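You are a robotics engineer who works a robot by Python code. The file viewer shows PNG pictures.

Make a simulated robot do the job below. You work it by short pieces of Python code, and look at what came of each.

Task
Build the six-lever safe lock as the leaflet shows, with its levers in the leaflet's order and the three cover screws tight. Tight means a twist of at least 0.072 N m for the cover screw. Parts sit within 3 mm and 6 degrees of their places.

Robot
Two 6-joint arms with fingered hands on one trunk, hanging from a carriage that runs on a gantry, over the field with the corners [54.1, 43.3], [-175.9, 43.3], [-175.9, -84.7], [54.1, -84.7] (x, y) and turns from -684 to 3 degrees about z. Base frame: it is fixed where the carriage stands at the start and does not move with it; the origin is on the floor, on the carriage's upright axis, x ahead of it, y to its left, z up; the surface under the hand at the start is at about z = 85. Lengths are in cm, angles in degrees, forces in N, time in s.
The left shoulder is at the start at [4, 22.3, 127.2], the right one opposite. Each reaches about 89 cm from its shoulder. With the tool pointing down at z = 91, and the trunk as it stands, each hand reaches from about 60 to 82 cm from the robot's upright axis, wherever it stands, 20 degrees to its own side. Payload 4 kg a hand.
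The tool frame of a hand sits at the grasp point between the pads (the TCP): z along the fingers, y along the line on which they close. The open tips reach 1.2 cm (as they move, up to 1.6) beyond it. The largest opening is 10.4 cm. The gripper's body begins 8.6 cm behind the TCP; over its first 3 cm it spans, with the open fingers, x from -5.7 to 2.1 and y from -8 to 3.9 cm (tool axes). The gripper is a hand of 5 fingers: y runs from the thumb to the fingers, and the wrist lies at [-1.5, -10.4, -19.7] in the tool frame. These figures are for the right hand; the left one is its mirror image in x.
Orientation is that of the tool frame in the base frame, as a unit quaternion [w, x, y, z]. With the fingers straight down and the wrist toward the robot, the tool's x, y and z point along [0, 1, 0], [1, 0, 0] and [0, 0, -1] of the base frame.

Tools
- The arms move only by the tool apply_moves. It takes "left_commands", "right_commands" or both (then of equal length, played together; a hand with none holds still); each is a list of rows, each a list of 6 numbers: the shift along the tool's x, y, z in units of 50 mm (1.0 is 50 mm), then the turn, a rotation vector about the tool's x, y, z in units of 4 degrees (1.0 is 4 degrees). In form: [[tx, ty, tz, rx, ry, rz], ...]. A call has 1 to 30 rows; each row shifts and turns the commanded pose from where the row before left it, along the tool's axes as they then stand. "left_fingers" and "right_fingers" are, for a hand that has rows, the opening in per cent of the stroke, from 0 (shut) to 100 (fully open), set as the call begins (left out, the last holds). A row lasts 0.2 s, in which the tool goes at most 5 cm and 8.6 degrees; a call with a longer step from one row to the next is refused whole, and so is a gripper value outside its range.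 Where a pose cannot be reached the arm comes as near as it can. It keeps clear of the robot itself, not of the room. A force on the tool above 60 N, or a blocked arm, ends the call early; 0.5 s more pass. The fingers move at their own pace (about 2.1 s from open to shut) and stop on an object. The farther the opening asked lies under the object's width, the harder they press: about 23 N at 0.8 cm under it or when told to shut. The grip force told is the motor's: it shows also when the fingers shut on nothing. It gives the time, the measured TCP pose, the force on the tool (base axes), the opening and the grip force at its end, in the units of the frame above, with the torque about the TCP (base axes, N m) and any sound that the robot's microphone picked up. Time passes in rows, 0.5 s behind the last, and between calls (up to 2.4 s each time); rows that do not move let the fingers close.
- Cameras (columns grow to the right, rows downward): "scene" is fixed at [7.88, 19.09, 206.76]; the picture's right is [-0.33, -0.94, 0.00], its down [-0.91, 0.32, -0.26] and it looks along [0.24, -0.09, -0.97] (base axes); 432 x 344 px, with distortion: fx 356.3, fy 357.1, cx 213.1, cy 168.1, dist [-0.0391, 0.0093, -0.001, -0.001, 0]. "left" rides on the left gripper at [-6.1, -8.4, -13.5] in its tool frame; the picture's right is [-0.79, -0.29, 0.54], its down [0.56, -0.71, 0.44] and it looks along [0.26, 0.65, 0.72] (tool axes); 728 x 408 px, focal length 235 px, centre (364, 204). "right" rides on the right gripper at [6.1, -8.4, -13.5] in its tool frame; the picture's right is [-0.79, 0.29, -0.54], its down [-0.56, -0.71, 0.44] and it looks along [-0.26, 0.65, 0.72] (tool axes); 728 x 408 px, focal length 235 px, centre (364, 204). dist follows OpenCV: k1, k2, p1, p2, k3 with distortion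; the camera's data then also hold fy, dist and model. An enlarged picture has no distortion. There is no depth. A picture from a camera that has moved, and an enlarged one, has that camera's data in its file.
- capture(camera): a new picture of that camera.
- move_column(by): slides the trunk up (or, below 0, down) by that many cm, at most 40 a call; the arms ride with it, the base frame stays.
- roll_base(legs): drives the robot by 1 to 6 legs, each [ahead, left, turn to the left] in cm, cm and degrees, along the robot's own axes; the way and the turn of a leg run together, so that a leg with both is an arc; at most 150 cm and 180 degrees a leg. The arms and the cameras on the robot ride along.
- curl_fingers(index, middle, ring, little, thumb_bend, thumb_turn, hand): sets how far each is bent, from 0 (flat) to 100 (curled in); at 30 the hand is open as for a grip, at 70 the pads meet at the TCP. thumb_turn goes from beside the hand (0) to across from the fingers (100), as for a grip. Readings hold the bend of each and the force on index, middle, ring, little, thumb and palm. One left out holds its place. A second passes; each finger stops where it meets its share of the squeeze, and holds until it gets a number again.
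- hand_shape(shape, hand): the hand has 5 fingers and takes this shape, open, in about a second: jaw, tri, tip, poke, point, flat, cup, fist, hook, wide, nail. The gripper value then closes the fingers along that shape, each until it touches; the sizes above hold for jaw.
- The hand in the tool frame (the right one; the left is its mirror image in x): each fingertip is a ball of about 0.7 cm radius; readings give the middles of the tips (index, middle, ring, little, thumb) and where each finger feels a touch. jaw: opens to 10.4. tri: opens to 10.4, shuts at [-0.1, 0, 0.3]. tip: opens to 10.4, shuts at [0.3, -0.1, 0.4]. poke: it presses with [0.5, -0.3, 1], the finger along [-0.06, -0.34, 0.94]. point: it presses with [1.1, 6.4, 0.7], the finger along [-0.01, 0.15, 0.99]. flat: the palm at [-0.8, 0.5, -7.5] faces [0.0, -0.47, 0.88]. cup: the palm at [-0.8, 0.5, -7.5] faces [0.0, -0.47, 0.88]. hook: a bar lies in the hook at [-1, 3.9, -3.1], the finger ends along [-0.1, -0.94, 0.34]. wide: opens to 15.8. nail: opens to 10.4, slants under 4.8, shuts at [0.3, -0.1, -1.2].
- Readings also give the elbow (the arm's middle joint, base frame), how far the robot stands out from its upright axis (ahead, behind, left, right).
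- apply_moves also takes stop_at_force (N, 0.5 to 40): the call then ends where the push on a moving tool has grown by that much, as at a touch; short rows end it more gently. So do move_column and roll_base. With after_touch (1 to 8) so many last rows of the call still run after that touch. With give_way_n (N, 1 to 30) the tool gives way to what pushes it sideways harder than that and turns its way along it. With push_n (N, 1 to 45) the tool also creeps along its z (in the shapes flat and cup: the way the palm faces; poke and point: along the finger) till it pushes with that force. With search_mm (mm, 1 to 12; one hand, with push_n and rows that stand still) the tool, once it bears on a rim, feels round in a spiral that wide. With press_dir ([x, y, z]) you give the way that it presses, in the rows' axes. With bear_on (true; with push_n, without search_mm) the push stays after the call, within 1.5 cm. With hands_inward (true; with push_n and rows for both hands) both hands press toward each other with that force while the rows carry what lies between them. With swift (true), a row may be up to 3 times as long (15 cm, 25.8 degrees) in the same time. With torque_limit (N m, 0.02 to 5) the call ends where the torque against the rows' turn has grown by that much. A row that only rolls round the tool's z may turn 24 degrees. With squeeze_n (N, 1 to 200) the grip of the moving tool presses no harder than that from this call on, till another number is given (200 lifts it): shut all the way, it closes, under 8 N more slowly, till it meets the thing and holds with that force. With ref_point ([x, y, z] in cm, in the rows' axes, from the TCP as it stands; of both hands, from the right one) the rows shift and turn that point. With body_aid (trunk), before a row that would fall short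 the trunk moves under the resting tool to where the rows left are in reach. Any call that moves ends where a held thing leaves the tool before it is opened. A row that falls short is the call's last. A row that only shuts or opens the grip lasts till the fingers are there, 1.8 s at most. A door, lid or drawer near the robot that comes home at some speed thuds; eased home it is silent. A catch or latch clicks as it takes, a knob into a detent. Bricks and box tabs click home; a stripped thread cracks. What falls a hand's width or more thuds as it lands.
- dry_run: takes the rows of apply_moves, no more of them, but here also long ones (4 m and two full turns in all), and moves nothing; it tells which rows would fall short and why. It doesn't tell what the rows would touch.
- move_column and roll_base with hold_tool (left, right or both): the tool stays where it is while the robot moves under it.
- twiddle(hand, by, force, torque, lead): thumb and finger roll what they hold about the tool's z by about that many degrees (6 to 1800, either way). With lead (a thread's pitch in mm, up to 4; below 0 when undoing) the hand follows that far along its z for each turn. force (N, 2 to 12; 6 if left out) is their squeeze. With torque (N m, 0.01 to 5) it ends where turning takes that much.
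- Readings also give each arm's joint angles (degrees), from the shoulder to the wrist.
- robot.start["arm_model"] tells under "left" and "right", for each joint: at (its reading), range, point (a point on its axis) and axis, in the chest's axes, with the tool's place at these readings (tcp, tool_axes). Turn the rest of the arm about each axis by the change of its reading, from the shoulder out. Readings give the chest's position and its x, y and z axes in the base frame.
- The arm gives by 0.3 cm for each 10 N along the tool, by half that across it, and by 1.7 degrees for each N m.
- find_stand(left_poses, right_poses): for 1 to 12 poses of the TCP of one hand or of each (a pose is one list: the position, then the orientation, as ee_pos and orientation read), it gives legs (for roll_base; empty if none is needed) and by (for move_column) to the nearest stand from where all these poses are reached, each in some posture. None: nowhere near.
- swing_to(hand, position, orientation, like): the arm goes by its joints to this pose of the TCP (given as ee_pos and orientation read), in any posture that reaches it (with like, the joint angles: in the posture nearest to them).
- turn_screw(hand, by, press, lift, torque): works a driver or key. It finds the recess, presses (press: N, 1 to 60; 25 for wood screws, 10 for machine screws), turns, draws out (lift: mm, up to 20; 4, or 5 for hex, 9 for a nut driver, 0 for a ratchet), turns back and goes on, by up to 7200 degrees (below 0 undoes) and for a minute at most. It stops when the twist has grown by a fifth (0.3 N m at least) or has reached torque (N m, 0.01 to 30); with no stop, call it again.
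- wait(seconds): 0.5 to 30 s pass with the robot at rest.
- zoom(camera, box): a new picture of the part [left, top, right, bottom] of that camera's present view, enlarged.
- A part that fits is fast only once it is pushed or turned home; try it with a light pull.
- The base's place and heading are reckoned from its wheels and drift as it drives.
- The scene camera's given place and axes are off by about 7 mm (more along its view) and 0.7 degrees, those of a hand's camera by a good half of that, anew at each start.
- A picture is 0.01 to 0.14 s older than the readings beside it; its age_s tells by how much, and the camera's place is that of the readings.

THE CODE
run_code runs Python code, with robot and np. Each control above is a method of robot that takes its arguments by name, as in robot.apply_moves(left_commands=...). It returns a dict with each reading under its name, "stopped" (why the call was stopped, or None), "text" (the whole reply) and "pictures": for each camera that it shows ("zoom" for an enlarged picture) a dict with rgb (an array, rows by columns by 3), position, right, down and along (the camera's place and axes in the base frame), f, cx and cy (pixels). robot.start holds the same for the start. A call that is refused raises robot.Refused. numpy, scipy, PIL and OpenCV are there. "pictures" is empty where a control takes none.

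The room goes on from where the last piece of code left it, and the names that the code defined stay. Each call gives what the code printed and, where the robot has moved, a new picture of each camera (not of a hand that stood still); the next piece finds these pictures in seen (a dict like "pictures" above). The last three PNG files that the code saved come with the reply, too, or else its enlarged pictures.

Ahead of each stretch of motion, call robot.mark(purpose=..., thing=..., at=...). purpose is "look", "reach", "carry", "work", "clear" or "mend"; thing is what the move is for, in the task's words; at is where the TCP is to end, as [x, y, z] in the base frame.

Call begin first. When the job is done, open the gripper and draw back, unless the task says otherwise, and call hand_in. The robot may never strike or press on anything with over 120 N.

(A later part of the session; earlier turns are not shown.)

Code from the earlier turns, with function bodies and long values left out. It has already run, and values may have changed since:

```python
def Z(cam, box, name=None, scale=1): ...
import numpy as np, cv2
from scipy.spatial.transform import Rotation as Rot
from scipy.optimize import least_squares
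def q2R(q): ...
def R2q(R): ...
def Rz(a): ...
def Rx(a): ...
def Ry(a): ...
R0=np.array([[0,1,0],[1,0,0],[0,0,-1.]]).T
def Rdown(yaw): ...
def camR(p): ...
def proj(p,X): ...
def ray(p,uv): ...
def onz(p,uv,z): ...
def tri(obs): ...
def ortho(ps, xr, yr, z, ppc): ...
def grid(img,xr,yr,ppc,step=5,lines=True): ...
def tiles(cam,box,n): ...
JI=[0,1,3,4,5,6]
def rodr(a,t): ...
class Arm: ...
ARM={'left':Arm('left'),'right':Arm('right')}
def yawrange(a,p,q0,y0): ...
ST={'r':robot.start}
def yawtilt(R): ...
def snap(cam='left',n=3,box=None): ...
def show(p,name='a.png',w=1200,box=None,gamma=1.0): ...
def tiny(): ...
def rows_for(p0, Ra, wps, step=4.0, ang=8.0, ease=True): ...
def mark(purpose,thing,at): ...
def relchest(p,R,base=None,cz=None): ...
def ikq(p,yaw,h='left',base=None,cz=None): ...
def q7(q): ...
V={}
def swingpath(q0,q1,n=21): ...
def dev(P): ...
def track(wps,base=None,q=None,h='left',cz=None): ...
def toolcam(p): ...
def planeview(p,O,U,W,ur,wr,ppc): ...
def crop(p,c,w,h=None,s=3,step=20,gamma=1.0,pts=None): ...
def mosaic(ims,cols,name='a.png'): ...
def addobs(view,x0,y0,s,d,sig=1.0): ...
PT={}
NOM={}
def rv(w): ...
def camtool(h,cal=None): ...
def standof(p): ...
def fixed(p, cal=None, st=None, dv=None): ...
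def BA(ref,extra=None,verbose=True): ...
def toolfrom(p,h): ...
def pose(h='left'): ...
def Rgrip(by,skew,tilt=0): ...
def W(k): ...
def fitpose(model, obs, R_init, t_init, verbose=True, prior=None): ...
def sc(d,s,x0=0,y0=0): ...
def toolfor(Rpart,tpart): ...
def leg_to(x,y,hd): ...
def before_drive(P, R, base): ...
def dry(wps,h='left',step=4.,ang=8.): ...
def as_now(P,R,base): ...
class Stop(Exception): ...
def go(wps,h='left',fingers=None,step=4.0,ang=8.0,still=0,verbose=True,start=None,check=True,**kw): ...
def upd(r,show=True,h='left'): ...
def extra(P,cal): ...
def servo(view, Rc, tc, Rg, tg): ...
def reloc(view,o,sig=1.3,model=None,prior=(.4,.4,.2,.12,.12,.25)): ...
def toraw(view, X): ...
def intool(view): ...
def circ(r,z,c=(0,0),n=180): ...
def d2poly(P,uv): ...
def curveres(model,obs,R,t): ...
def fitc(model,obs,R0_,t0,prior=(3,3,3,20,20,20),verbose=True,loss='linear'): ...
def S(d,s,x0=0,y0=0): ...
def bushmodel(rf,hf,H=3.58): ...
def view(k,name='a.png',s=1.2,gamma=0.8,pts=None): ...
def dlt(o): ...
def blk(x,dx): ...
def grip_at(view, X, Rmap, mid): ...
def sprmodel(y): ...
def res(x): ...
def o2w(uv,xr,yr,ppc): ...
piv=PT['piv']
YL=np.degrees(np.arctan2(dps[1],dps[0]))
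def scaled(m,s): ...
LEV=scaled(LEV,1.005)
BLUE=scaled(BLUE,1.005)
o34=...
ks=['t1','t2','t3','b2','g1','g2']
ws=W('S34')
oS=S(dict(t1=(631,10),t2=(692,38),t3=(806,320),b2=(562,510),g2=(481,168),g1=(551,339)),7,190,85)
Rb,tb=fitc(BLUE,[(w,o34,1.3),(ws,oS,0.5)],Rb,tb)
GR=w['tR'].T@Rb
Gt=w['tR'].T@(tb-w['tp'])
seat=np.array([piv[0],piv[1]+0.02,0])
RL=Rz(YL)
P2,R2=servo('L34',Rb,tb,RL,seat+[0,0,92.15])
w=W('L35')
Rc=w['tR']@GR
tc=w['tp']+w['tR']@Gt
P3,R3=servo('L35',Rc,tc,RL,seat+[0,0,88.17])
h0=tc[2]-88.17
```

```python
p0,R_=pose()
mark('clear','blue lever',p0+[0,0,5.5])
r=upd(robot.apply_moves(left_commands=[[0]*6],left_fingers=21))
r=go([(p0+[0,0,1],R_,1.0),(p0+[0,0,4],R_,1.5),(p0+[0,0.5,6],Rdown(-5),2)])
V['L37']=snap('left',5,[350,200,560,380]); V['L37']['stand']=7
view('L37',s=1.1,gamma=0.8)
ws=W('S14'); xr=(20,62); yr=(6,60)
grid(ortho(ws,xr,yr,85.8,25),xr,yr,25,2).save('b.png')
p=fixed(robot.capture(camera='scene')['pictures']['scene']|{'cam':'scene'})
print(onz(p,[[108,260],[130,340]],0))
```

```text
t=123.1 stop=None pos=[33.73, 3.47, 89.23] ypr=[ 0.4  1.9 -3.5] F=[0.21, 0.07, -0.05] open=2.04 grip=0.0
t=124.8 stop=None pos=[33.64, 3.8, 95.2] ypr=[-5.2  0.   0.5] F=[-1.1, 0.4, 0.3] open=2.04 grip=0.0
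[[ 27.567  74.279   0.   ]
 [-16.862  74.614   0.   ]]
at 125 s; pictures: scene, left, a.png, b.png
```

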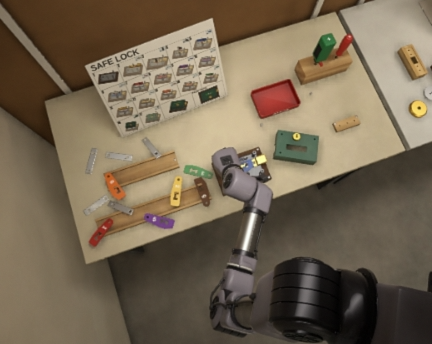

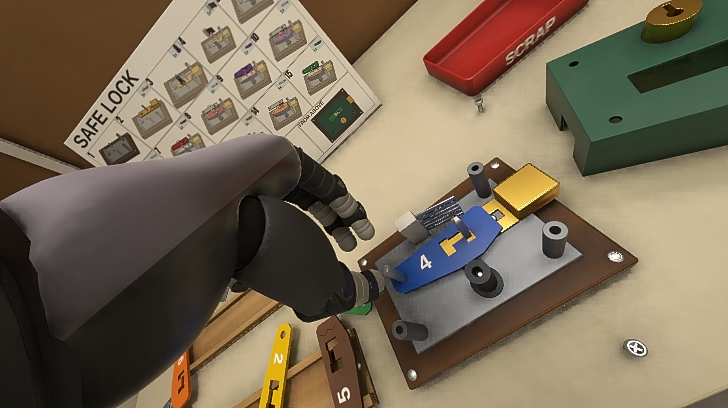

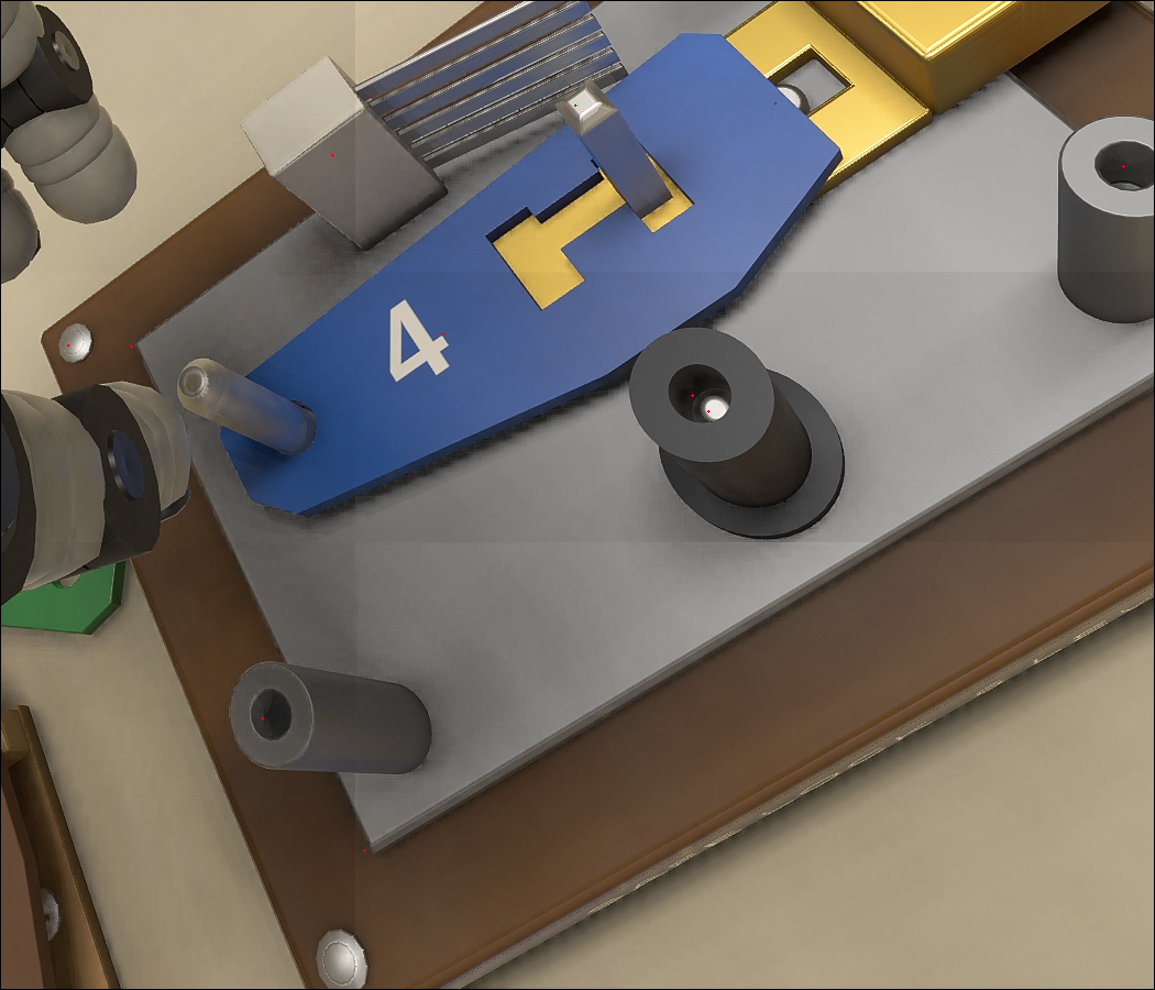

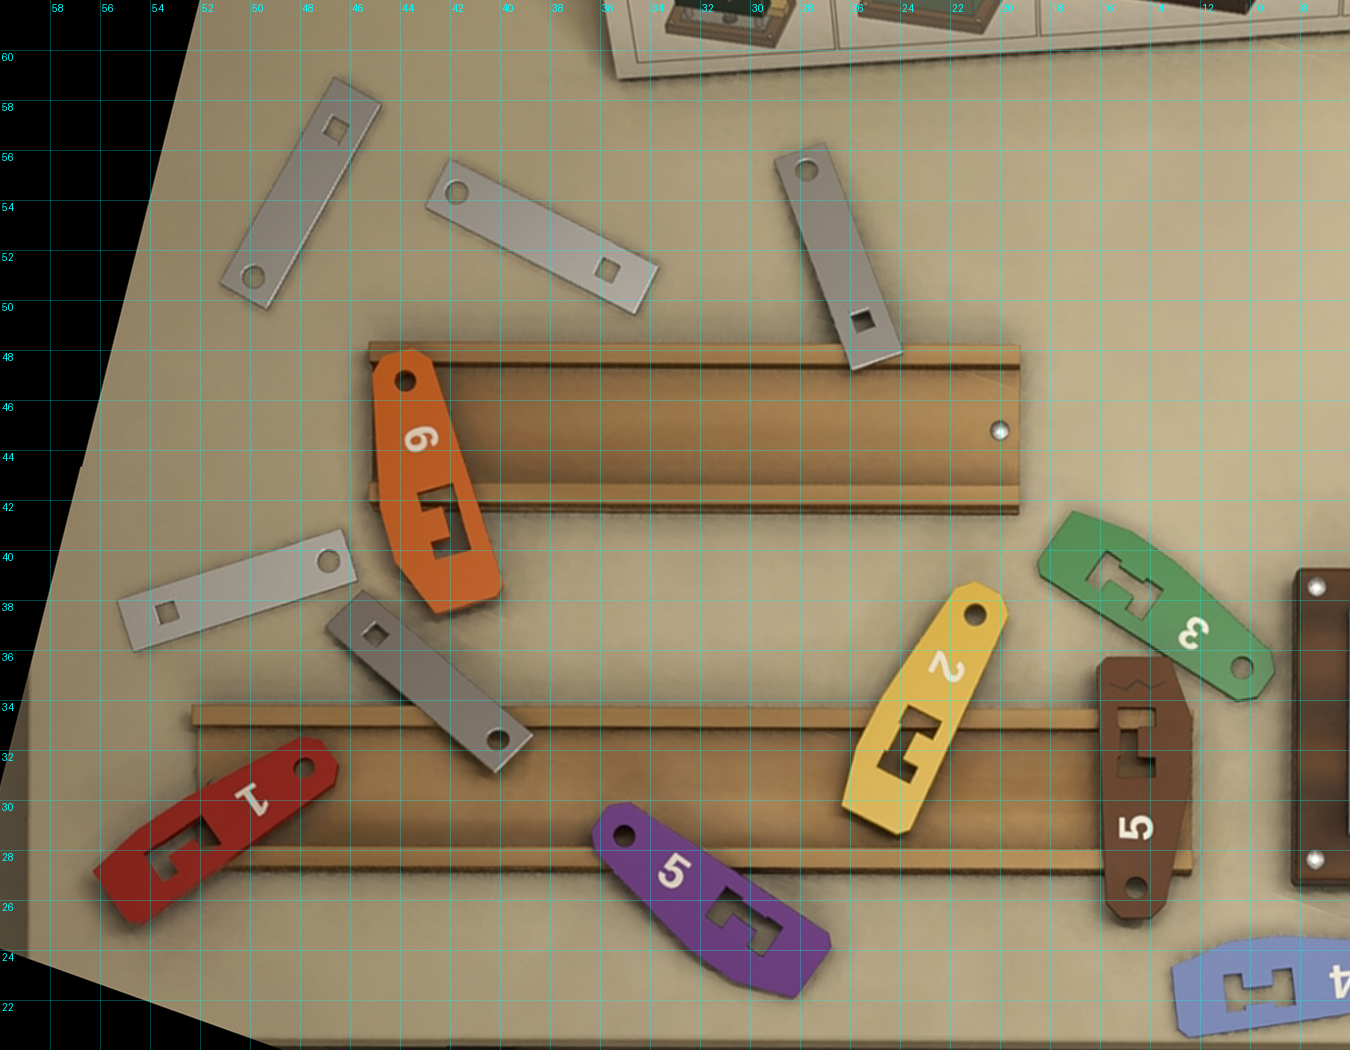

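```python
def ow(u,v): return np.array([62-v/25.,60-u/25.])
SP={'S1':(ow(807,170),ow(862,321)),'S2':(ow(328,561),ow(167,612)),'S3':(ow(498,740),ow(376,635)),'S4':(ow(457,192),ow(607,270)),'S5':(ow(253,277),ow(336,128))}
def spdir(k): d=SP[k][1]-SP[k][0]; return np.degrees(np.arctan2(d[1],d[0]))
for k in SP: print(k,SP[k][0],spdir(k).round(1),np.linalg.norm(SP[k][1]-SP[k][0]).round(2))
ZT=85.4
def approach(X,yaw,base,name,shape=None,fingers=32,h=4.0,R=None,zc=None):
    # drive to the stand, then turn and sink to h over the grip point
    mark('reach',name,X)
    r=upd(robot.roll_base(legs=[leg_to(*base)])); print(r['robot x, y, heading'])
    if r['stopped']: raise Stop(r['stopped'])
    if shape: upd(robot.hand_shape(shape=shape,hand='left'),False)
    p0,R_=pose(); y0=yawtilt(R_)[0]; Pa=np.array(X)+[0,0,h]
    r=go([((p0+Pa)/2+[0,0,0.7],Rdown((y0+yaw)/2)),(Pa,Rdown(yaw) if R is None else R)],fingers=fingers,still=2,step=2.5)
    print(r['left_fingertips'][0],r['left_fingertips'][1],r['left_fingertips'][4],r['left_joint angles'])
    return r
th=spdir('S4'); X=np.r_[SP['S4'][0],ZT]+Rz(th)@[1.2,0,0]
base=[17,10,0]; print(ikq(X+[0,0,0.3],th+90+10,base=base))
r=approach(X,th+90+10,base,'spacer 1',shape='nail')
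V['L38']=snap('left',5,[330,195,540,330]); V['L38']['stand']=8
view('L38',s=1.25,gamma=0.8,pts=[np.r_[SP['S4'][0],85.6],np.r_[SP['S4'][1],85.6]])
```

```text
S1 [55.2  27.72] -160.0 6.43
S2 [39.56 46.88] 107.6 6.76
S3 [32.4  40.08] 49.3 6.44
S4 [54.32 41.72] -117.5 6.76
S5 [50.92 49.88] -29.1 6.82
(array([-14.074,  10.492,  88.882,  26.938, -40.32 , -26.935]), 0.0018870023486853215, 33.4919686796963)
t=132.6 stop=stopped in leg 1: the robot was blocked (the scanner: something stands in an arm's way); the commanded pose is now the measured one pos=[52.52, 44.78, 95.18] ypr=[25.3 -0.   0.4] F=[-0.3, -0.4, 0.3] open=2.04 grip=0.0
  | right_touch: [-, [-1.07, 7.42, -1.22], -, -, -]
  | stops so far: 1
  | stopped in leg 1: the robot was blocked (the scanner: something stands in an arm's way); the commanded pose is now the measured one
[14.65, 7.92, -1.9]
Traceback (most recent call last):
  File "code91", line 19, in <module>
    r=approach(X,th+90+10,base,'spacer 1',shape='nail')
  File "code91", line 11, in approach
    if r['stopped']: raise Stop(r['stopped'])
                     ^^^^^^^^^^^^^^^^^^^^^^^^
Stop: stopped in leg 1: the robot was blocked (the scanner: something stands in an arm's way); the commanded pose is now the measured one
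at 133 s; pictures: scene, right, left
```

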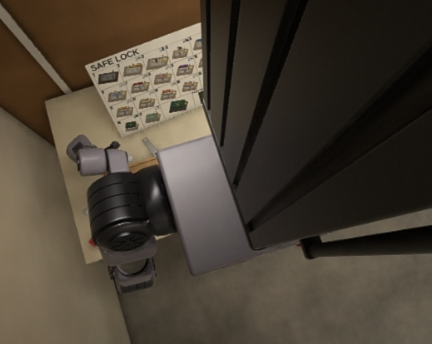

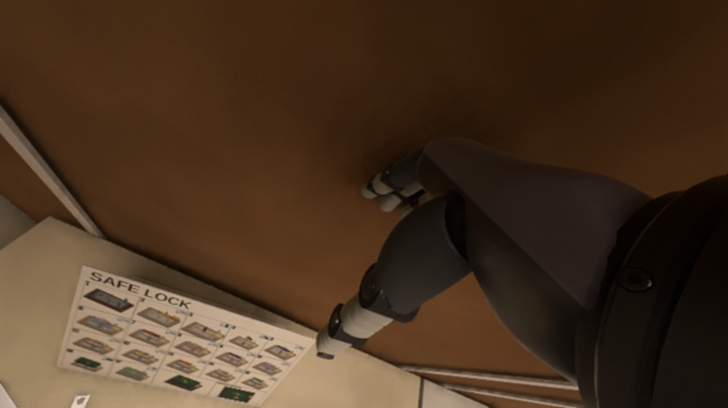

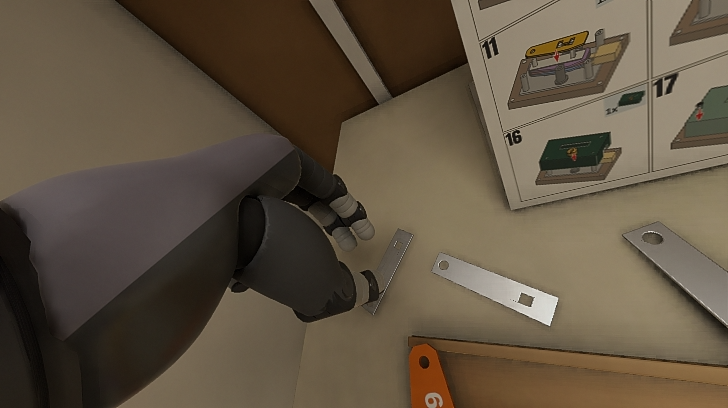

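```python
r=ST['r']; print({k:r[k] for k in r if k.startswith('right')}, r['stands out'])
p,R=pose('right')
for d in ([-5,-3,0],[-12,-15,-5],[-20,-30,-12],[-22,-38,-15]):
    print(d,dry([(p+[-3,-1,0],R),(p+d,R)],h='right')['text'][:220])
```

```text
{'right_ee_pos': [76.79, 9.79, 152.77], 'right_orientation': [-0.003, 0.719, 0.695, 0.0], 'right_ft_force': [-1.8, 0.0, -1.1], 'right_wrist_torque': [-0.01, 0.0, -0.04], 'right_opening': 10.33, 'right_grip_force': 0.0, 'right_shape': 'jaw', 'right_bend': [30.0, 31.0, 30.0, 30.0, 30.0, 98.0], 'right_finger forces': [0.0, 2.1, 0.0, 0.0, 0.1, 0.0], 'right_fingertips': [[1.01, 5.8, 0.31], [-1.01, 5.86, 0.42], [-3.07, 5.89, 0.0], [-5.48, 5.53, -1.79], [-0.04, -5.86, 0.21]], 'right_touch': [None, [-1.07, 7.42, -1.22], None, None, None], 'right_joint angles': [77.2, -23.5, 0.0, 73.0, 160.6, 114.4, -172.5], 'right_elbow': [49.6, -1.76, 147.62]} [69.8, 9.8, 44.5, 29.6]
[-5, -3, 0] right hand would fall short: row 1, 2 (row 1: joint 2, 5, 6 at its end (1 is at the shoulder); short by 2.9 cm and 0.0 degrees; no clear posture reaches the last pose from here; with body_aid the robot looks for a place 
[-12, -15, -5] right hand would fall short: row 1, 2, 3, 4, 5, 6 (row 1: joint 2, 5, 6 at its end (1 is at the shoulder); short by 2.9 cm and 0.0 degrees; no clear posture reaches the last pose from here; it does with the tool turned b
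[-20, -30, -12] right hand would fall short: row 1, 2, 3, 4, 5, 6, 7, 8, 9, 10 (row 1: joint 2, 5, 6 at its end (1 is at the shoulder); short by 2.9 cm and 0.0 degrees; the last pose is in reach with the trunk moved by 5.0 cm; with body
[-22, -38, -15] right hand would fall short: row 1, 2, 3, 4, 5, 6, 7, 8, 9, 10, 11, 12, 13 (row 1: joint 2, 5, 6 at its end (1 is at the shoulder); short by 2.9 cm and 0.0 degrees; another posture of the arm reaches the last pose; with
at 133 s; pictures: scene
```

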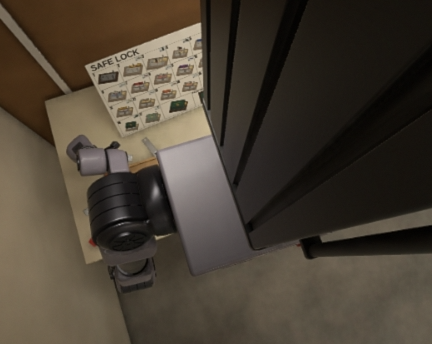

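```python
aR=ARM['right']; qr=np.array(ST['r']['right_joint angles'])[JI]
Wp=np.array([34,28,-62.])
def cost(q):
    p,R=aR.fk(q); C=p+R@NOM['right'][0]; Rc=R@NOM['right'][1]; c=Rc.T@(Wp-C)
    return np.r_[(c[0]/c[2]+0.45)*30,(c[1]/c[2]-0.1)*30,(p-[40,-12,-28])*0.6,(q-qr)*0.03,max(0,10-q[1])*1.0]
s=least_squares(cost,np.clip(qr+[-30,30,30,0,0,10],aR.rng[:,0]+6,aR.rng[:,1]-6),bounds=(aR.rng[:,0]+5,aR.rng[:,1]-5)); qn=s.x
pn,Rn=aR.fk(qn); print(qn,pn,Rn[:,2],cost(qn)[:2]/30)
P=np.array([aR.fk(qr+(qn-qr)*t)[0] for t in np.linspace(0,1,11)]); print(P.round(0).tolist(),dev(P))
print(aR.fk(qn,True)[2].round(0).tolist())
```

```text
[  -5.168    4.983  116.283   72.152   62.447 -167.   ] [ 41.549 -46.673 -23.094] [-0.194 -0.962  0.189] [0.016 0.09 ]
[[62.0, 4.0, 1.0], [66.0, -2.0, -5.0], [67.0, -9.0, -11.0], [67.0, -16.0, -16.0], [66.0, -23.0, -21.0], [63.0, -30.0, -25.0], [58.0, -36.0, -27.0], [54.0, -40.0, -27.0], [49.0, -44.0, -27.0], [45.0, -46.0, -25.0], [42.0, -47.0, -23.0]] 17.19181826359315
[[4.0, -15.0, 0.0], [4.0, -22.0, 0.0], [4.0, -25.0, -34.0], [14.0, -25.0, -34.0], [36.0, -27.0, -32.0], [38.0, -31.0, -29.0]]
at 133 s; pictures: none, as the robot has not moved
```

```python
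for qn in ([35,10,110,160,110,-168],[25,15,115,160,110,-168],[20,10,115,158,108,-166]):
    qn=np.array(qn,float); pn,Rn=aR.fk(qn); P=np.array([aR.fk(qr+(qn-qr)*t)[0] for t in np.linspace(0,1,11)])
    print(qn,pn,Rn[:,2],P[:,0].max().round(1),dev(P).round(1))
```

```text
[  35.   10.  110.  160.  110. -168.] [ 57.565 -29.824 -23.282] [-0.03  -0.209 -0.977] 64.9 4.8
[  25.   15.  115.  160.  110. -168.] [ 52.512 -33.5   -28.77 ] [-0.123 -0.289 -0.949] 64.7 6.6
[  20.   10.  115.  158.  108. -166.] [ 50.886 -30.183 -33.266] [-0.158 -0.233 -0.96 ] 64.3 6.8
at 133 s; pictures: none, as the robot has not moved
```

```python
qn=np.array([5,18,132,158,105,-166.]); pn,Rn=aR.fk(qn); P=np.array([aR.fk(qr+(qn-qr)*t)[0] for t in np.linspace(0,1,11)])
print(pn,Rn[:,2],P[:,0].max().round(1),dev(P).round(1))
robot.mark(purpose='mend',thing='idle right hand at the wall',at=[52,-28,125])
r=upd(robot.roll_base(legs=[leg_to(10.5,8.5,-1.9)])); print(r['robot x, y, heading'],r['right_finger forces'])
c=np.array(r['chest position']); B=Rz(r['robot x, y, heading'][2])
r=upd(robot.swing_to(hand='right',position=(c+B@pn).tolist(),orientation=R2q(B@Rn),like=q7(qn)),h='right'); print(r['right_joint angles'],r['stands out'],r['chest position'],r['left_ee_pos'])
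```

```text
[ 43.472 -33.883 -33.202] [-0.072 -0.396 -0.915] 64.3 9.8
t=133.8 stop=None pos=[48.55, 45.21, 95.3] ypr=[25.3 -0.   0.4] F=[1.3, 0.7, -0.2] open=2.04 grip=0.1
  | stops so far: 1
[10.75, 8.65, -1.8] [0.0, 0.0, 0.0, 0.0, 0.0, 0.1]
t=136.7 stop=None pos=[52.81, -26.43, 118.41] ypr=[-30.6  -8.  -22.6] F=[0.5, 0.0, 0.2] open=10.36 grip=0.0
  | stops so far: 1
[5.0, 17.4, 0.0, 132.2, 157.5, 104.9, -166.6] [50.4, 9.8, 44.5, 40.8] [10.44, 8.75, 151.68] [48.52, 45.23, 95.3]
at 137 s; pictures: scene, right, left
```

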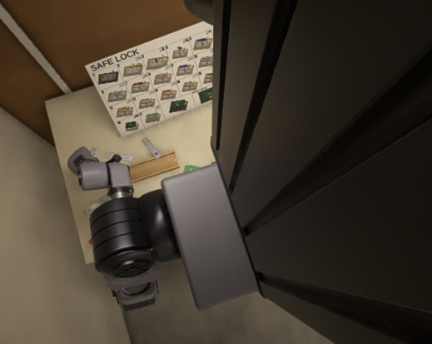

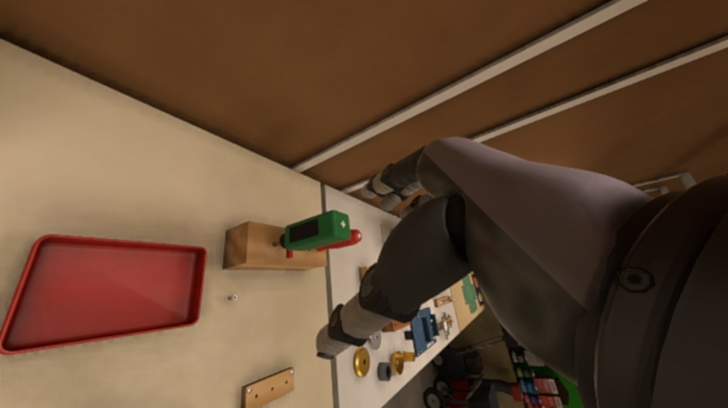

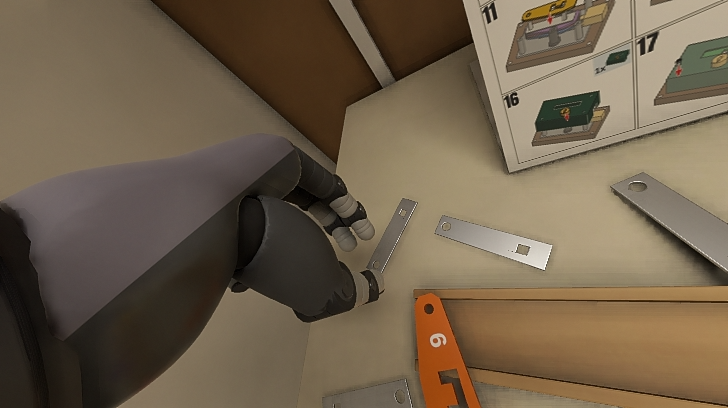

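```python
V['L38']=snap('left',5,[360,180,570,408]); V['L38']['stand']=8
mark('reach','spacer 1',X)
upd(robot.hand_shape(shape='nail',hand='left'),False)
p0,R_=pose(); yaw=th+90+10
r=go([((p0+X)/2+[0,0,3],Rdown(5)),(X+[0,0,3.5],Rdown(yaw))],fingers=31,still=3,step=2.0,ang=6)
print(r['left_fingertips'],r['left_joint angles'])
V['L39']=snap('left',6,[330,195,540,330]); V['L39']['stand']=8
view('L39',s=1.05,gamma=0.8,pts=[np.r_[SP['S4'][0],85.6],np.r_[SP['S4'][1],85.6]])
xr=(47,57); yr=(32,45); grid(ortho(W('L38'),xr,yr,85.6,90),xr,yr,90,1).save('b.png')
```

```text
t=140.0 stop=None pos=[53.7, 40.64, 88.92] ypr=[-17.4  -0.1  -0.2] F=[0.1, 0.02, 0.27] open=3.27 grip=0.1
  | stops so far: 1
[[-0.82, 2.28, -1.16], [1.02, -0.39, -4.77], [2.62, -0.75, -5.51], [4.25, -0.98, -6.19], [0.08, -2.35, -1.31]] [-7.4, 14.1, 0.0, 87.7, 28.2, -45.2, -22.7]
at 140 s; pictures: scene, left, a.png, b.png
```

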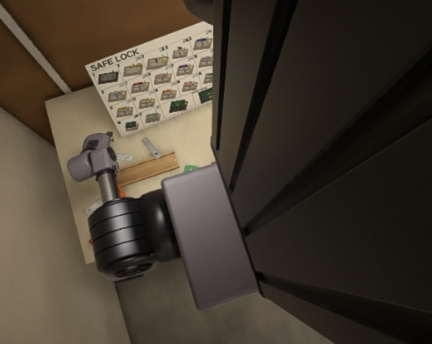

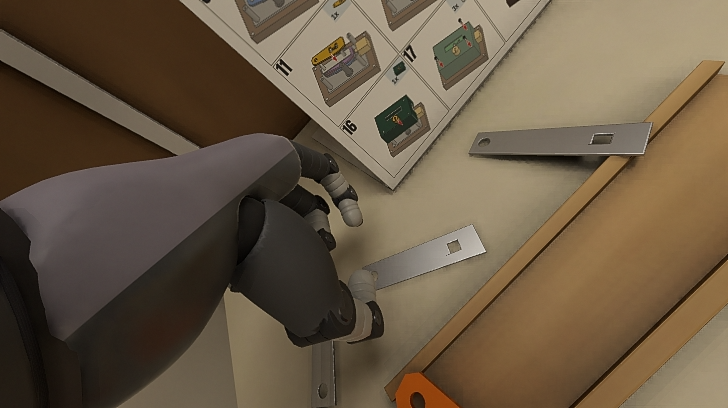

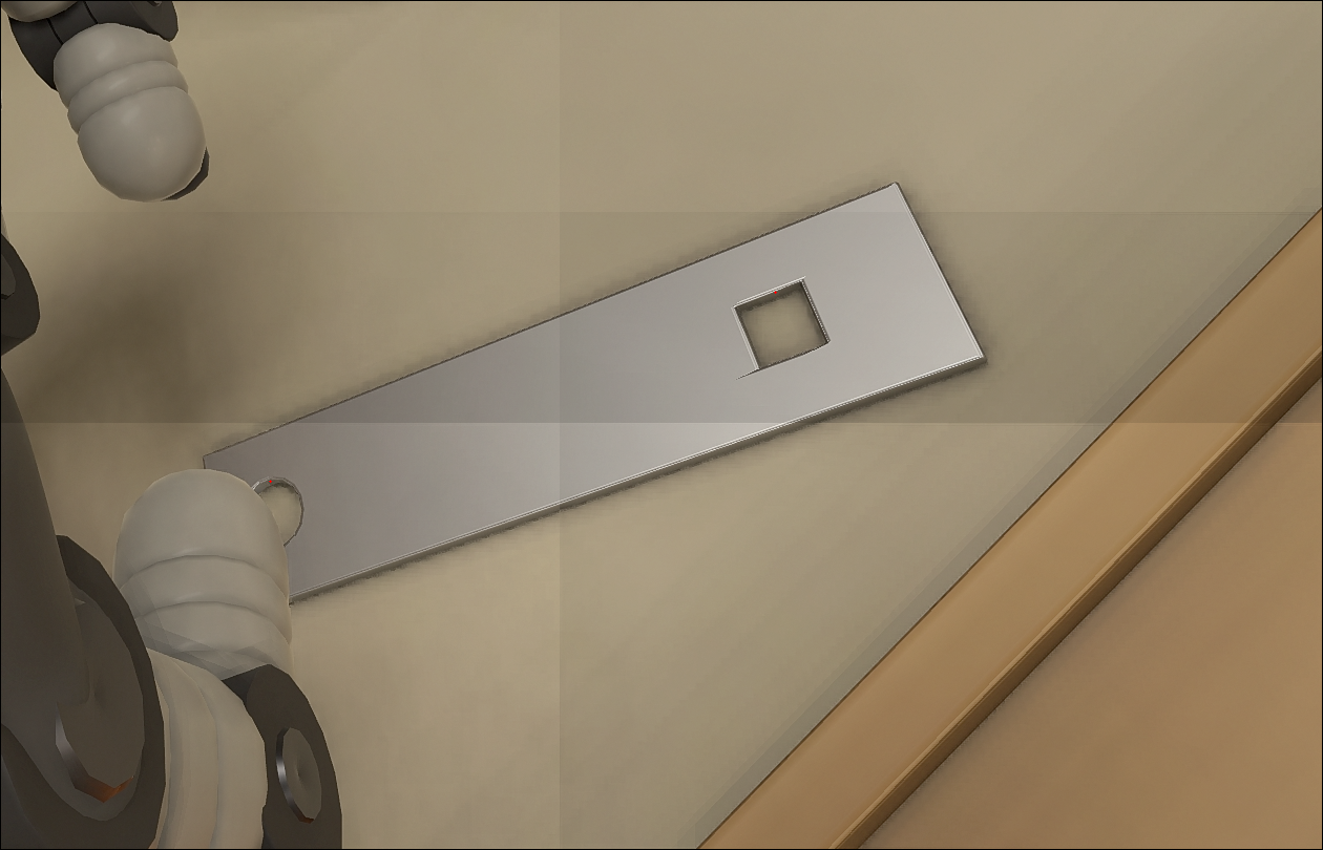

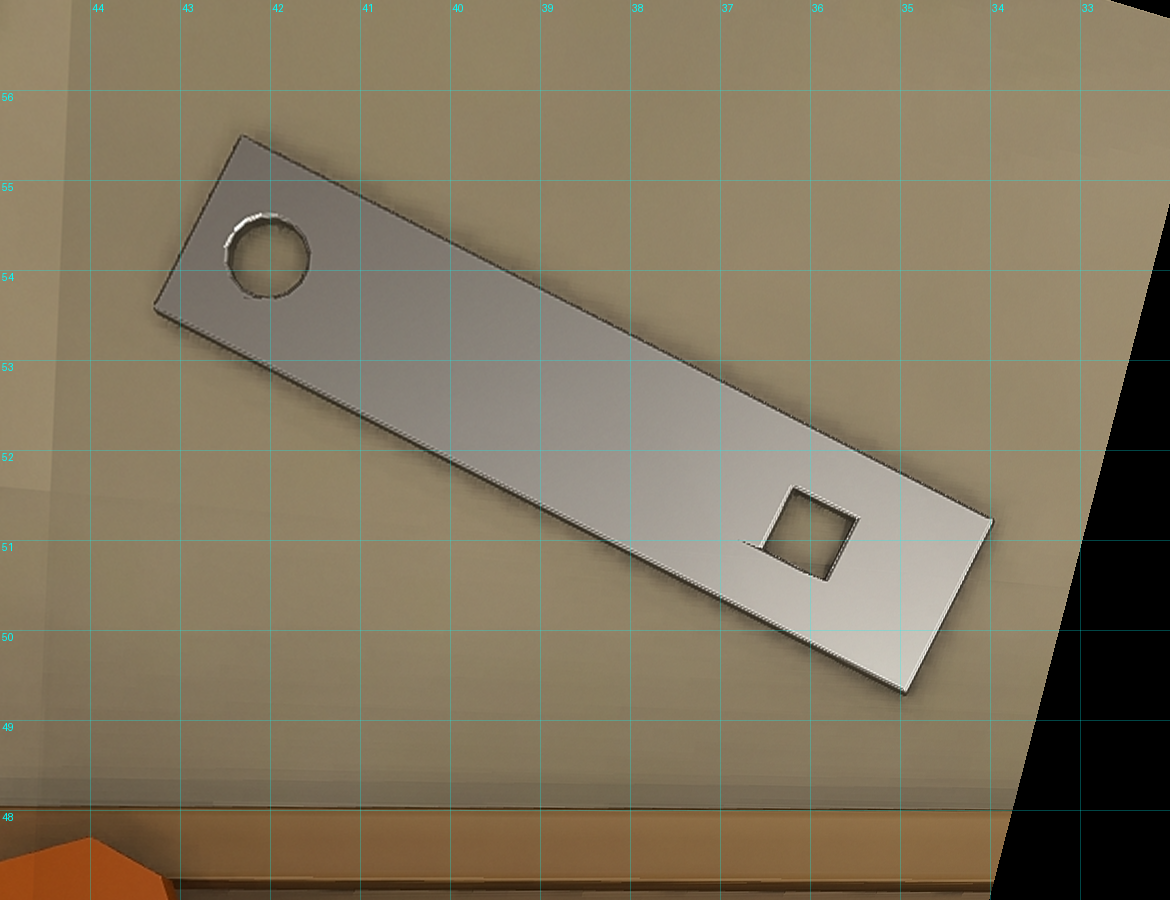

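```python
TS=0.17
SPC=dict(c=(0,0,TS),hole=circ(0.465,TS),a=(-0.87,1.078,TS),b=(8.52,1.078,TS),d=(8.52,-1.078,TS),e=(-0.87,-1.078,TS),
         q1=(6.38,0.39,TS),q2=(7.18,0.39,TS),q3=(7.18,-0.39,TS),q4=(6.38,-0.39,TS),far=np.array([(-0.87,1.078,TS),(8.52,1.078,TS)]),near=np.array([(-0.87,-1.078,TS),(8.52,-1.078,TS)]))
w=W('L39')
o=S(dict(b=(896,182),d=(984,356),a=(203,457),q1=(735,305),q2=(804,278),q3=(830,343),q4=(759,371),near=[(400,557),(700,452)]),1.05)
Rs_,ts_=fitc(SPC,[(w,o,1.3)],Rz(th),np.r_[SP['S4'][0],ZT],prior=(2,2,1,0.15,0.15,10))
midN=np.array([-0.33,-0.03,-0.5])
Pg,Rg=grip_at('L39',Rs_@[1.25,0,0]+ts_,Rdown(yawtilt(Rs_@R0)[0]+90+2),midN); print(Pg-V['L39']['tp'],yawtilt(Rg))
r=go([(Pg+[0,0,1.5],Rg,1.0),(Pg+[0,0,0.5],Rg,0.6),(Pg+[0,0,-0.5],Rg,0.2)],ang=6,stop_at_force=2.5)
print(r['left_finger forces'],pose()[0]-Pg)
V['L40']=snap('left',6,[320,195,530,330]); V['L40']['stand']=8
view('L40',s=1.05,gamma=0.8,pts=[Rs_@SPC[k]+ts_ for k in 'cabde'])
```

```text
t [54.007 41.974 85.429] ypr [-117.168   -0.009   -0.026] rms 0.91 max 2.4 sd [0.02 0.01 0.04 0.14 0.15 0.12]
[-0.091  0.438 -3.997] [-25.168   0.      0.   ]
t=142.8 stop=None pos=[53.6, 41.02, 84.49] ypr=[-25.    0.3   0. ] F=[0.0, -0.5, 0.7] open=3.27 grip=0.1
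  | left_touch: [[-1.15, 1.8, -0.47], -, -, -, -]
  | stops so far: 1
[0.8, 0.0, 0.1, 0.1, 0.0, 0.0] [ 0.021 -0.22  -0.359]
at 143 s; pictures: scene, left, a.png
```

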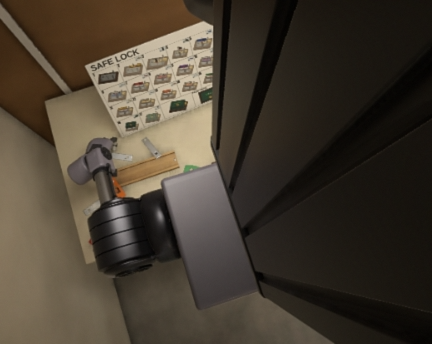

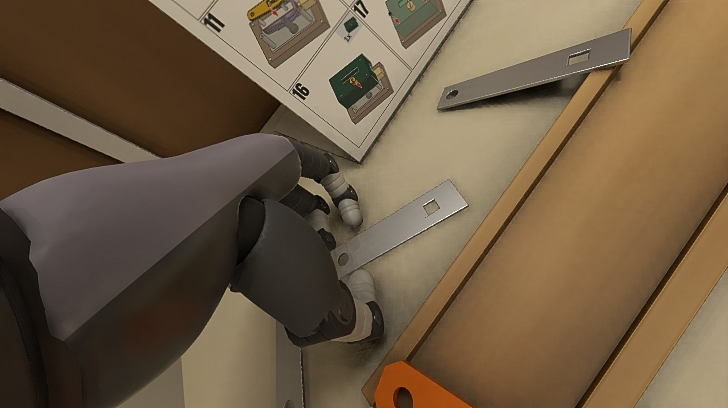

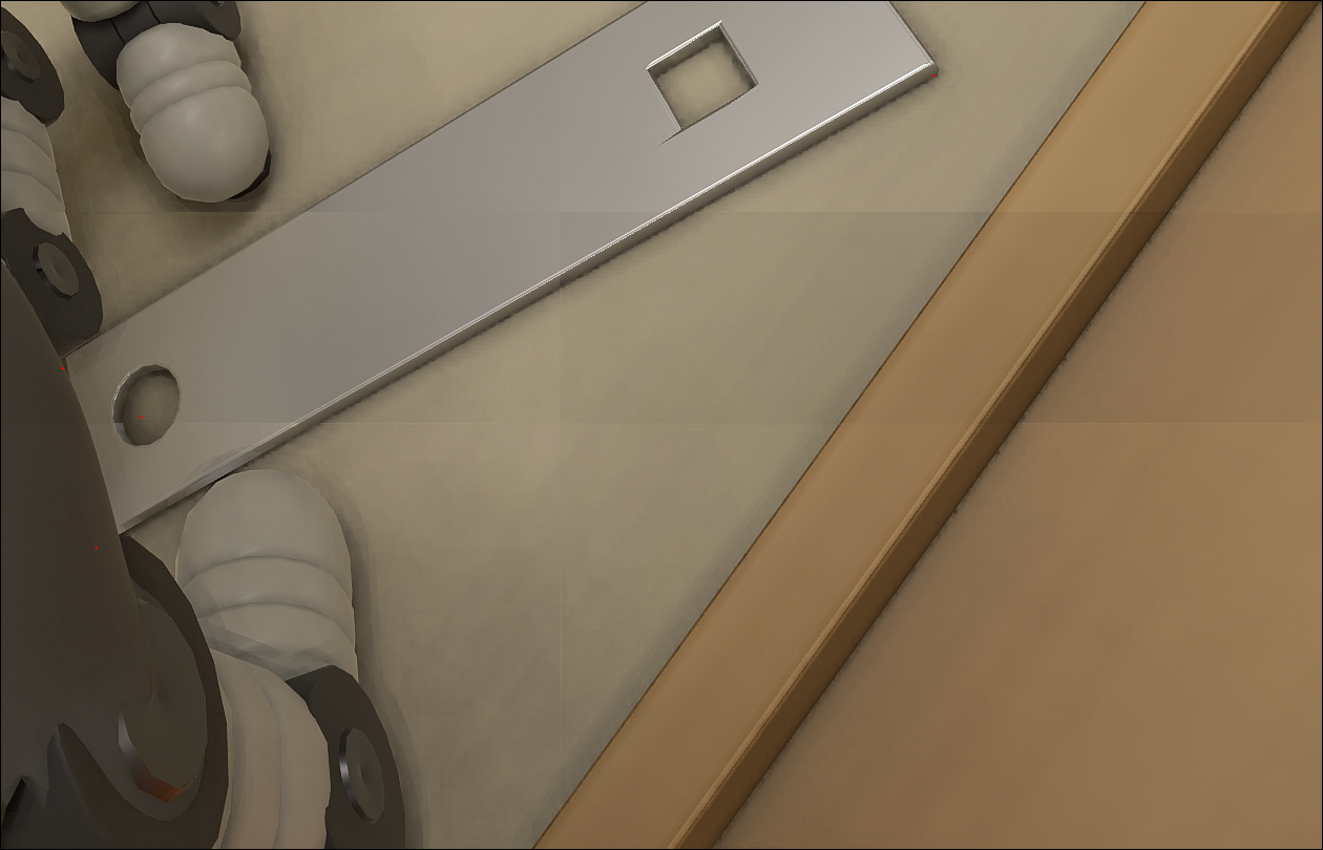

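```python
w=W('L40'); o=S(dict(c=(146,405),a=(64,357),d=(934,64),q1=(646,68),q2=(722,21),q3=(758,84),q4=(680,131),near=[(300,420),(600,253)],far=[(300,213),(600,27)]),1.05)
R40,t40=fitc(SPC,[(w,o,1.3)],Rs_,ts_); print('in tool',w['tR'].T@(R40@[1.25,0,0]+t40-w['tp']))
r=upd(robot.apply_moves(left_commands=[[0]*6]*2,push_n=3))
r=upd(robot.apply_moves(left_commands=[[0]*6]*2,left_fingers=0,squeeze_n=5,push_n=3)); print(r['left_fingertips'],r['left_finger forces'])
p0,R_=pose()
mark('carry','spacer 1',[33.7,3,90])
r=go([(p0+[0,0,2.4],R_,0.8)],still=2); print(r['left_fingertips'],r['left_finger forces'])
V['L41']=snap('left',6,[320,165,530,300]); V['L41']['stand']=8
view('L41',s=1.05,gamma=0.8,pts=[[0,0,0]])
```

```text
t [54.078 41.864 85.425] ypr [-117.668   -0.779    0.488] rms 0.86 max 1.6 sd [0.02 0.01 0.03 0.43 0.73 0.32]
in tool [-0.211 -0.045 -0.872]
t=143.4 stop=None pos=[53.64, 41.01, 84.47] ypr=[-25.    0.2  -0.1] F=[0.04, 0.05, 2.05] open=3.26 grip=0.0
  | left_touch: [[-1.12, 1.74, -0.54], -, -, -, -]
  | stops so far: 1
t=144.9 stop=None pos=[53.6, 41.06, 84.44] ypr=[-25.    0.3  -0.1] F=[-0.42, -0.54, 3.73] open=1.75 grip=5.1
  | left_touch: [[-0.75, 0.87, -0.57], -, -, -, [0.03, -1.24, -0.58]]
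  | stops so far: 1
[[-0.69, 1.26, -1.23], [0.92, -0.43, -5.11], [2.58, -0.69, -5.91], [4.25, -1.01, -6.39], [0.01, -1.84, -1.35]] [5.1, 0.1, 0.0, 0.0, 7.1, 0.1]
t=146.1 stop=None pos=[53.44, 40.89, 86.6] ypr=[-25.    0.3   0. ] F=[-0.43, 0.32, 0.05] open=1.56 grip=5.3
  | left_touch: [[-0.19, 0.94, -0.53], -, -, -, [0.31, -1.3, -0.59]]
  | stops so far: 1
[[-0.69, 1.26, -1.23], [0.97, -0.32, -5.65], [2.65, -0.52, -6.39], [4.29, -0.79, -7.07], [0.01, -1.84, -1.35]] [4.4, 0.0, 0.1, 0.1, 4.4, 0.0]
at 146 s; pictures: scene, left, a.png
```

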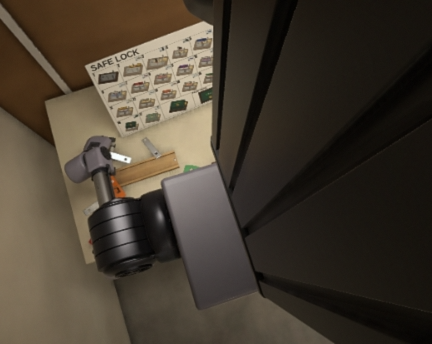

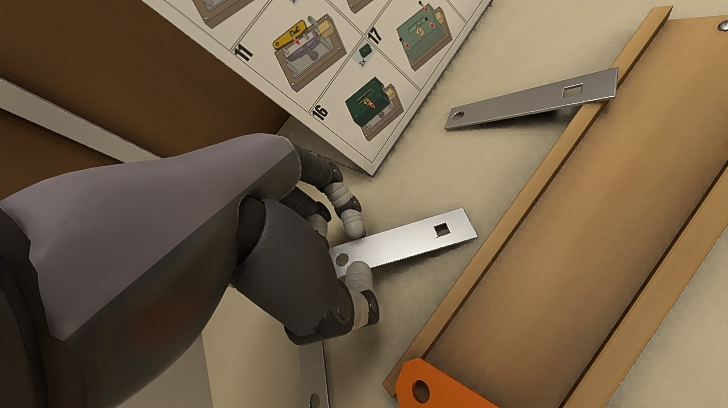

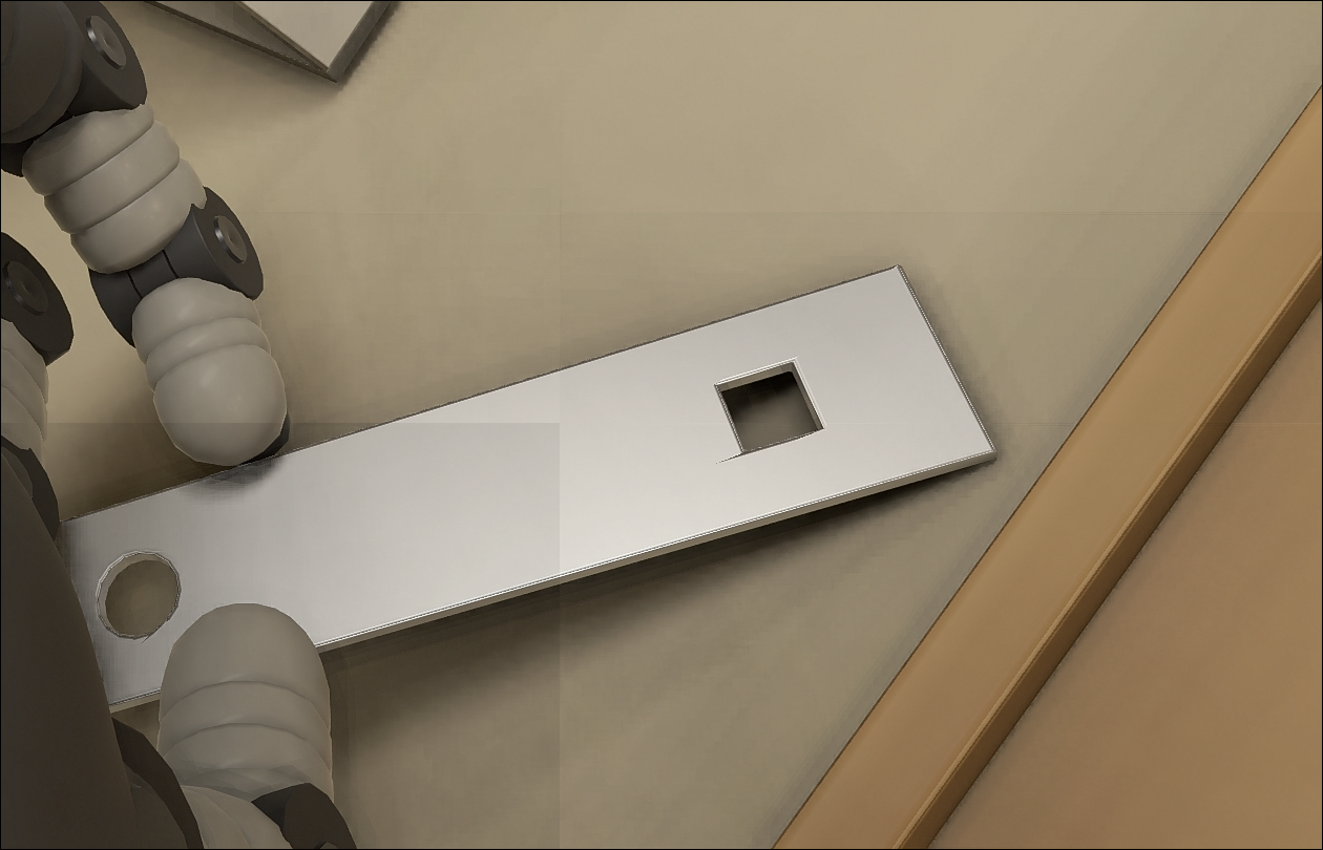

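```python
mark('mend','spacer 1',p0)
p1,R_=pose()
r=go([(p0+[0,0,0.1],R_,0.8)],stop_at_force=3)
r=upd(robot.apply_moves(left_commands=[[0]*6],left_fingers=30))
Rt=Rdown(-29)@Rx(2)
r=go([(p0+[0,0,1.5],R_,1.5),(p0+[0.2,0.6,4.3],Rt,1.5)])
r=upd(robot.hand_shape(shape='tri',hand='left'),False)
V['L42']=snap('left',6,[330,195,540,330]); V['L42']['stand']=8
view('L42',s=1.05,gamma=0.8,pts=[Rs_@SPC[k]+ts_ for k in 'cabde'])
```

```text
t=147.3 stop=None pos=[53.56, 41.05, 84.58] ypr=[-25.    0.3  -0.1] F=[-0.3, -0.5, 0.2] open=1.56 grip=4.9
  | left_touch: [[-0.11, 0.93, -0.62], -, -, -, [0.33, -1.36, -0.61]]
  | stops so far: 1
t=148.8 stop=None pos=[53.56, 41.05, 84.61] ypr=[-25.    0.3   0. ] F=[0.0, 0.14, 0.09] open=3.1 grip=0.0
  | stops so far: 1
t=149.8 stop=None pos=[53.67, 41.35, 88.76] ypr=[-29.1   1.8   0.3] F=[0.3, 0.7, 0.5] open=3.11 grip=0.1
  | stops so far: 1
at 152 s; pictures: scene, left, a.png
```

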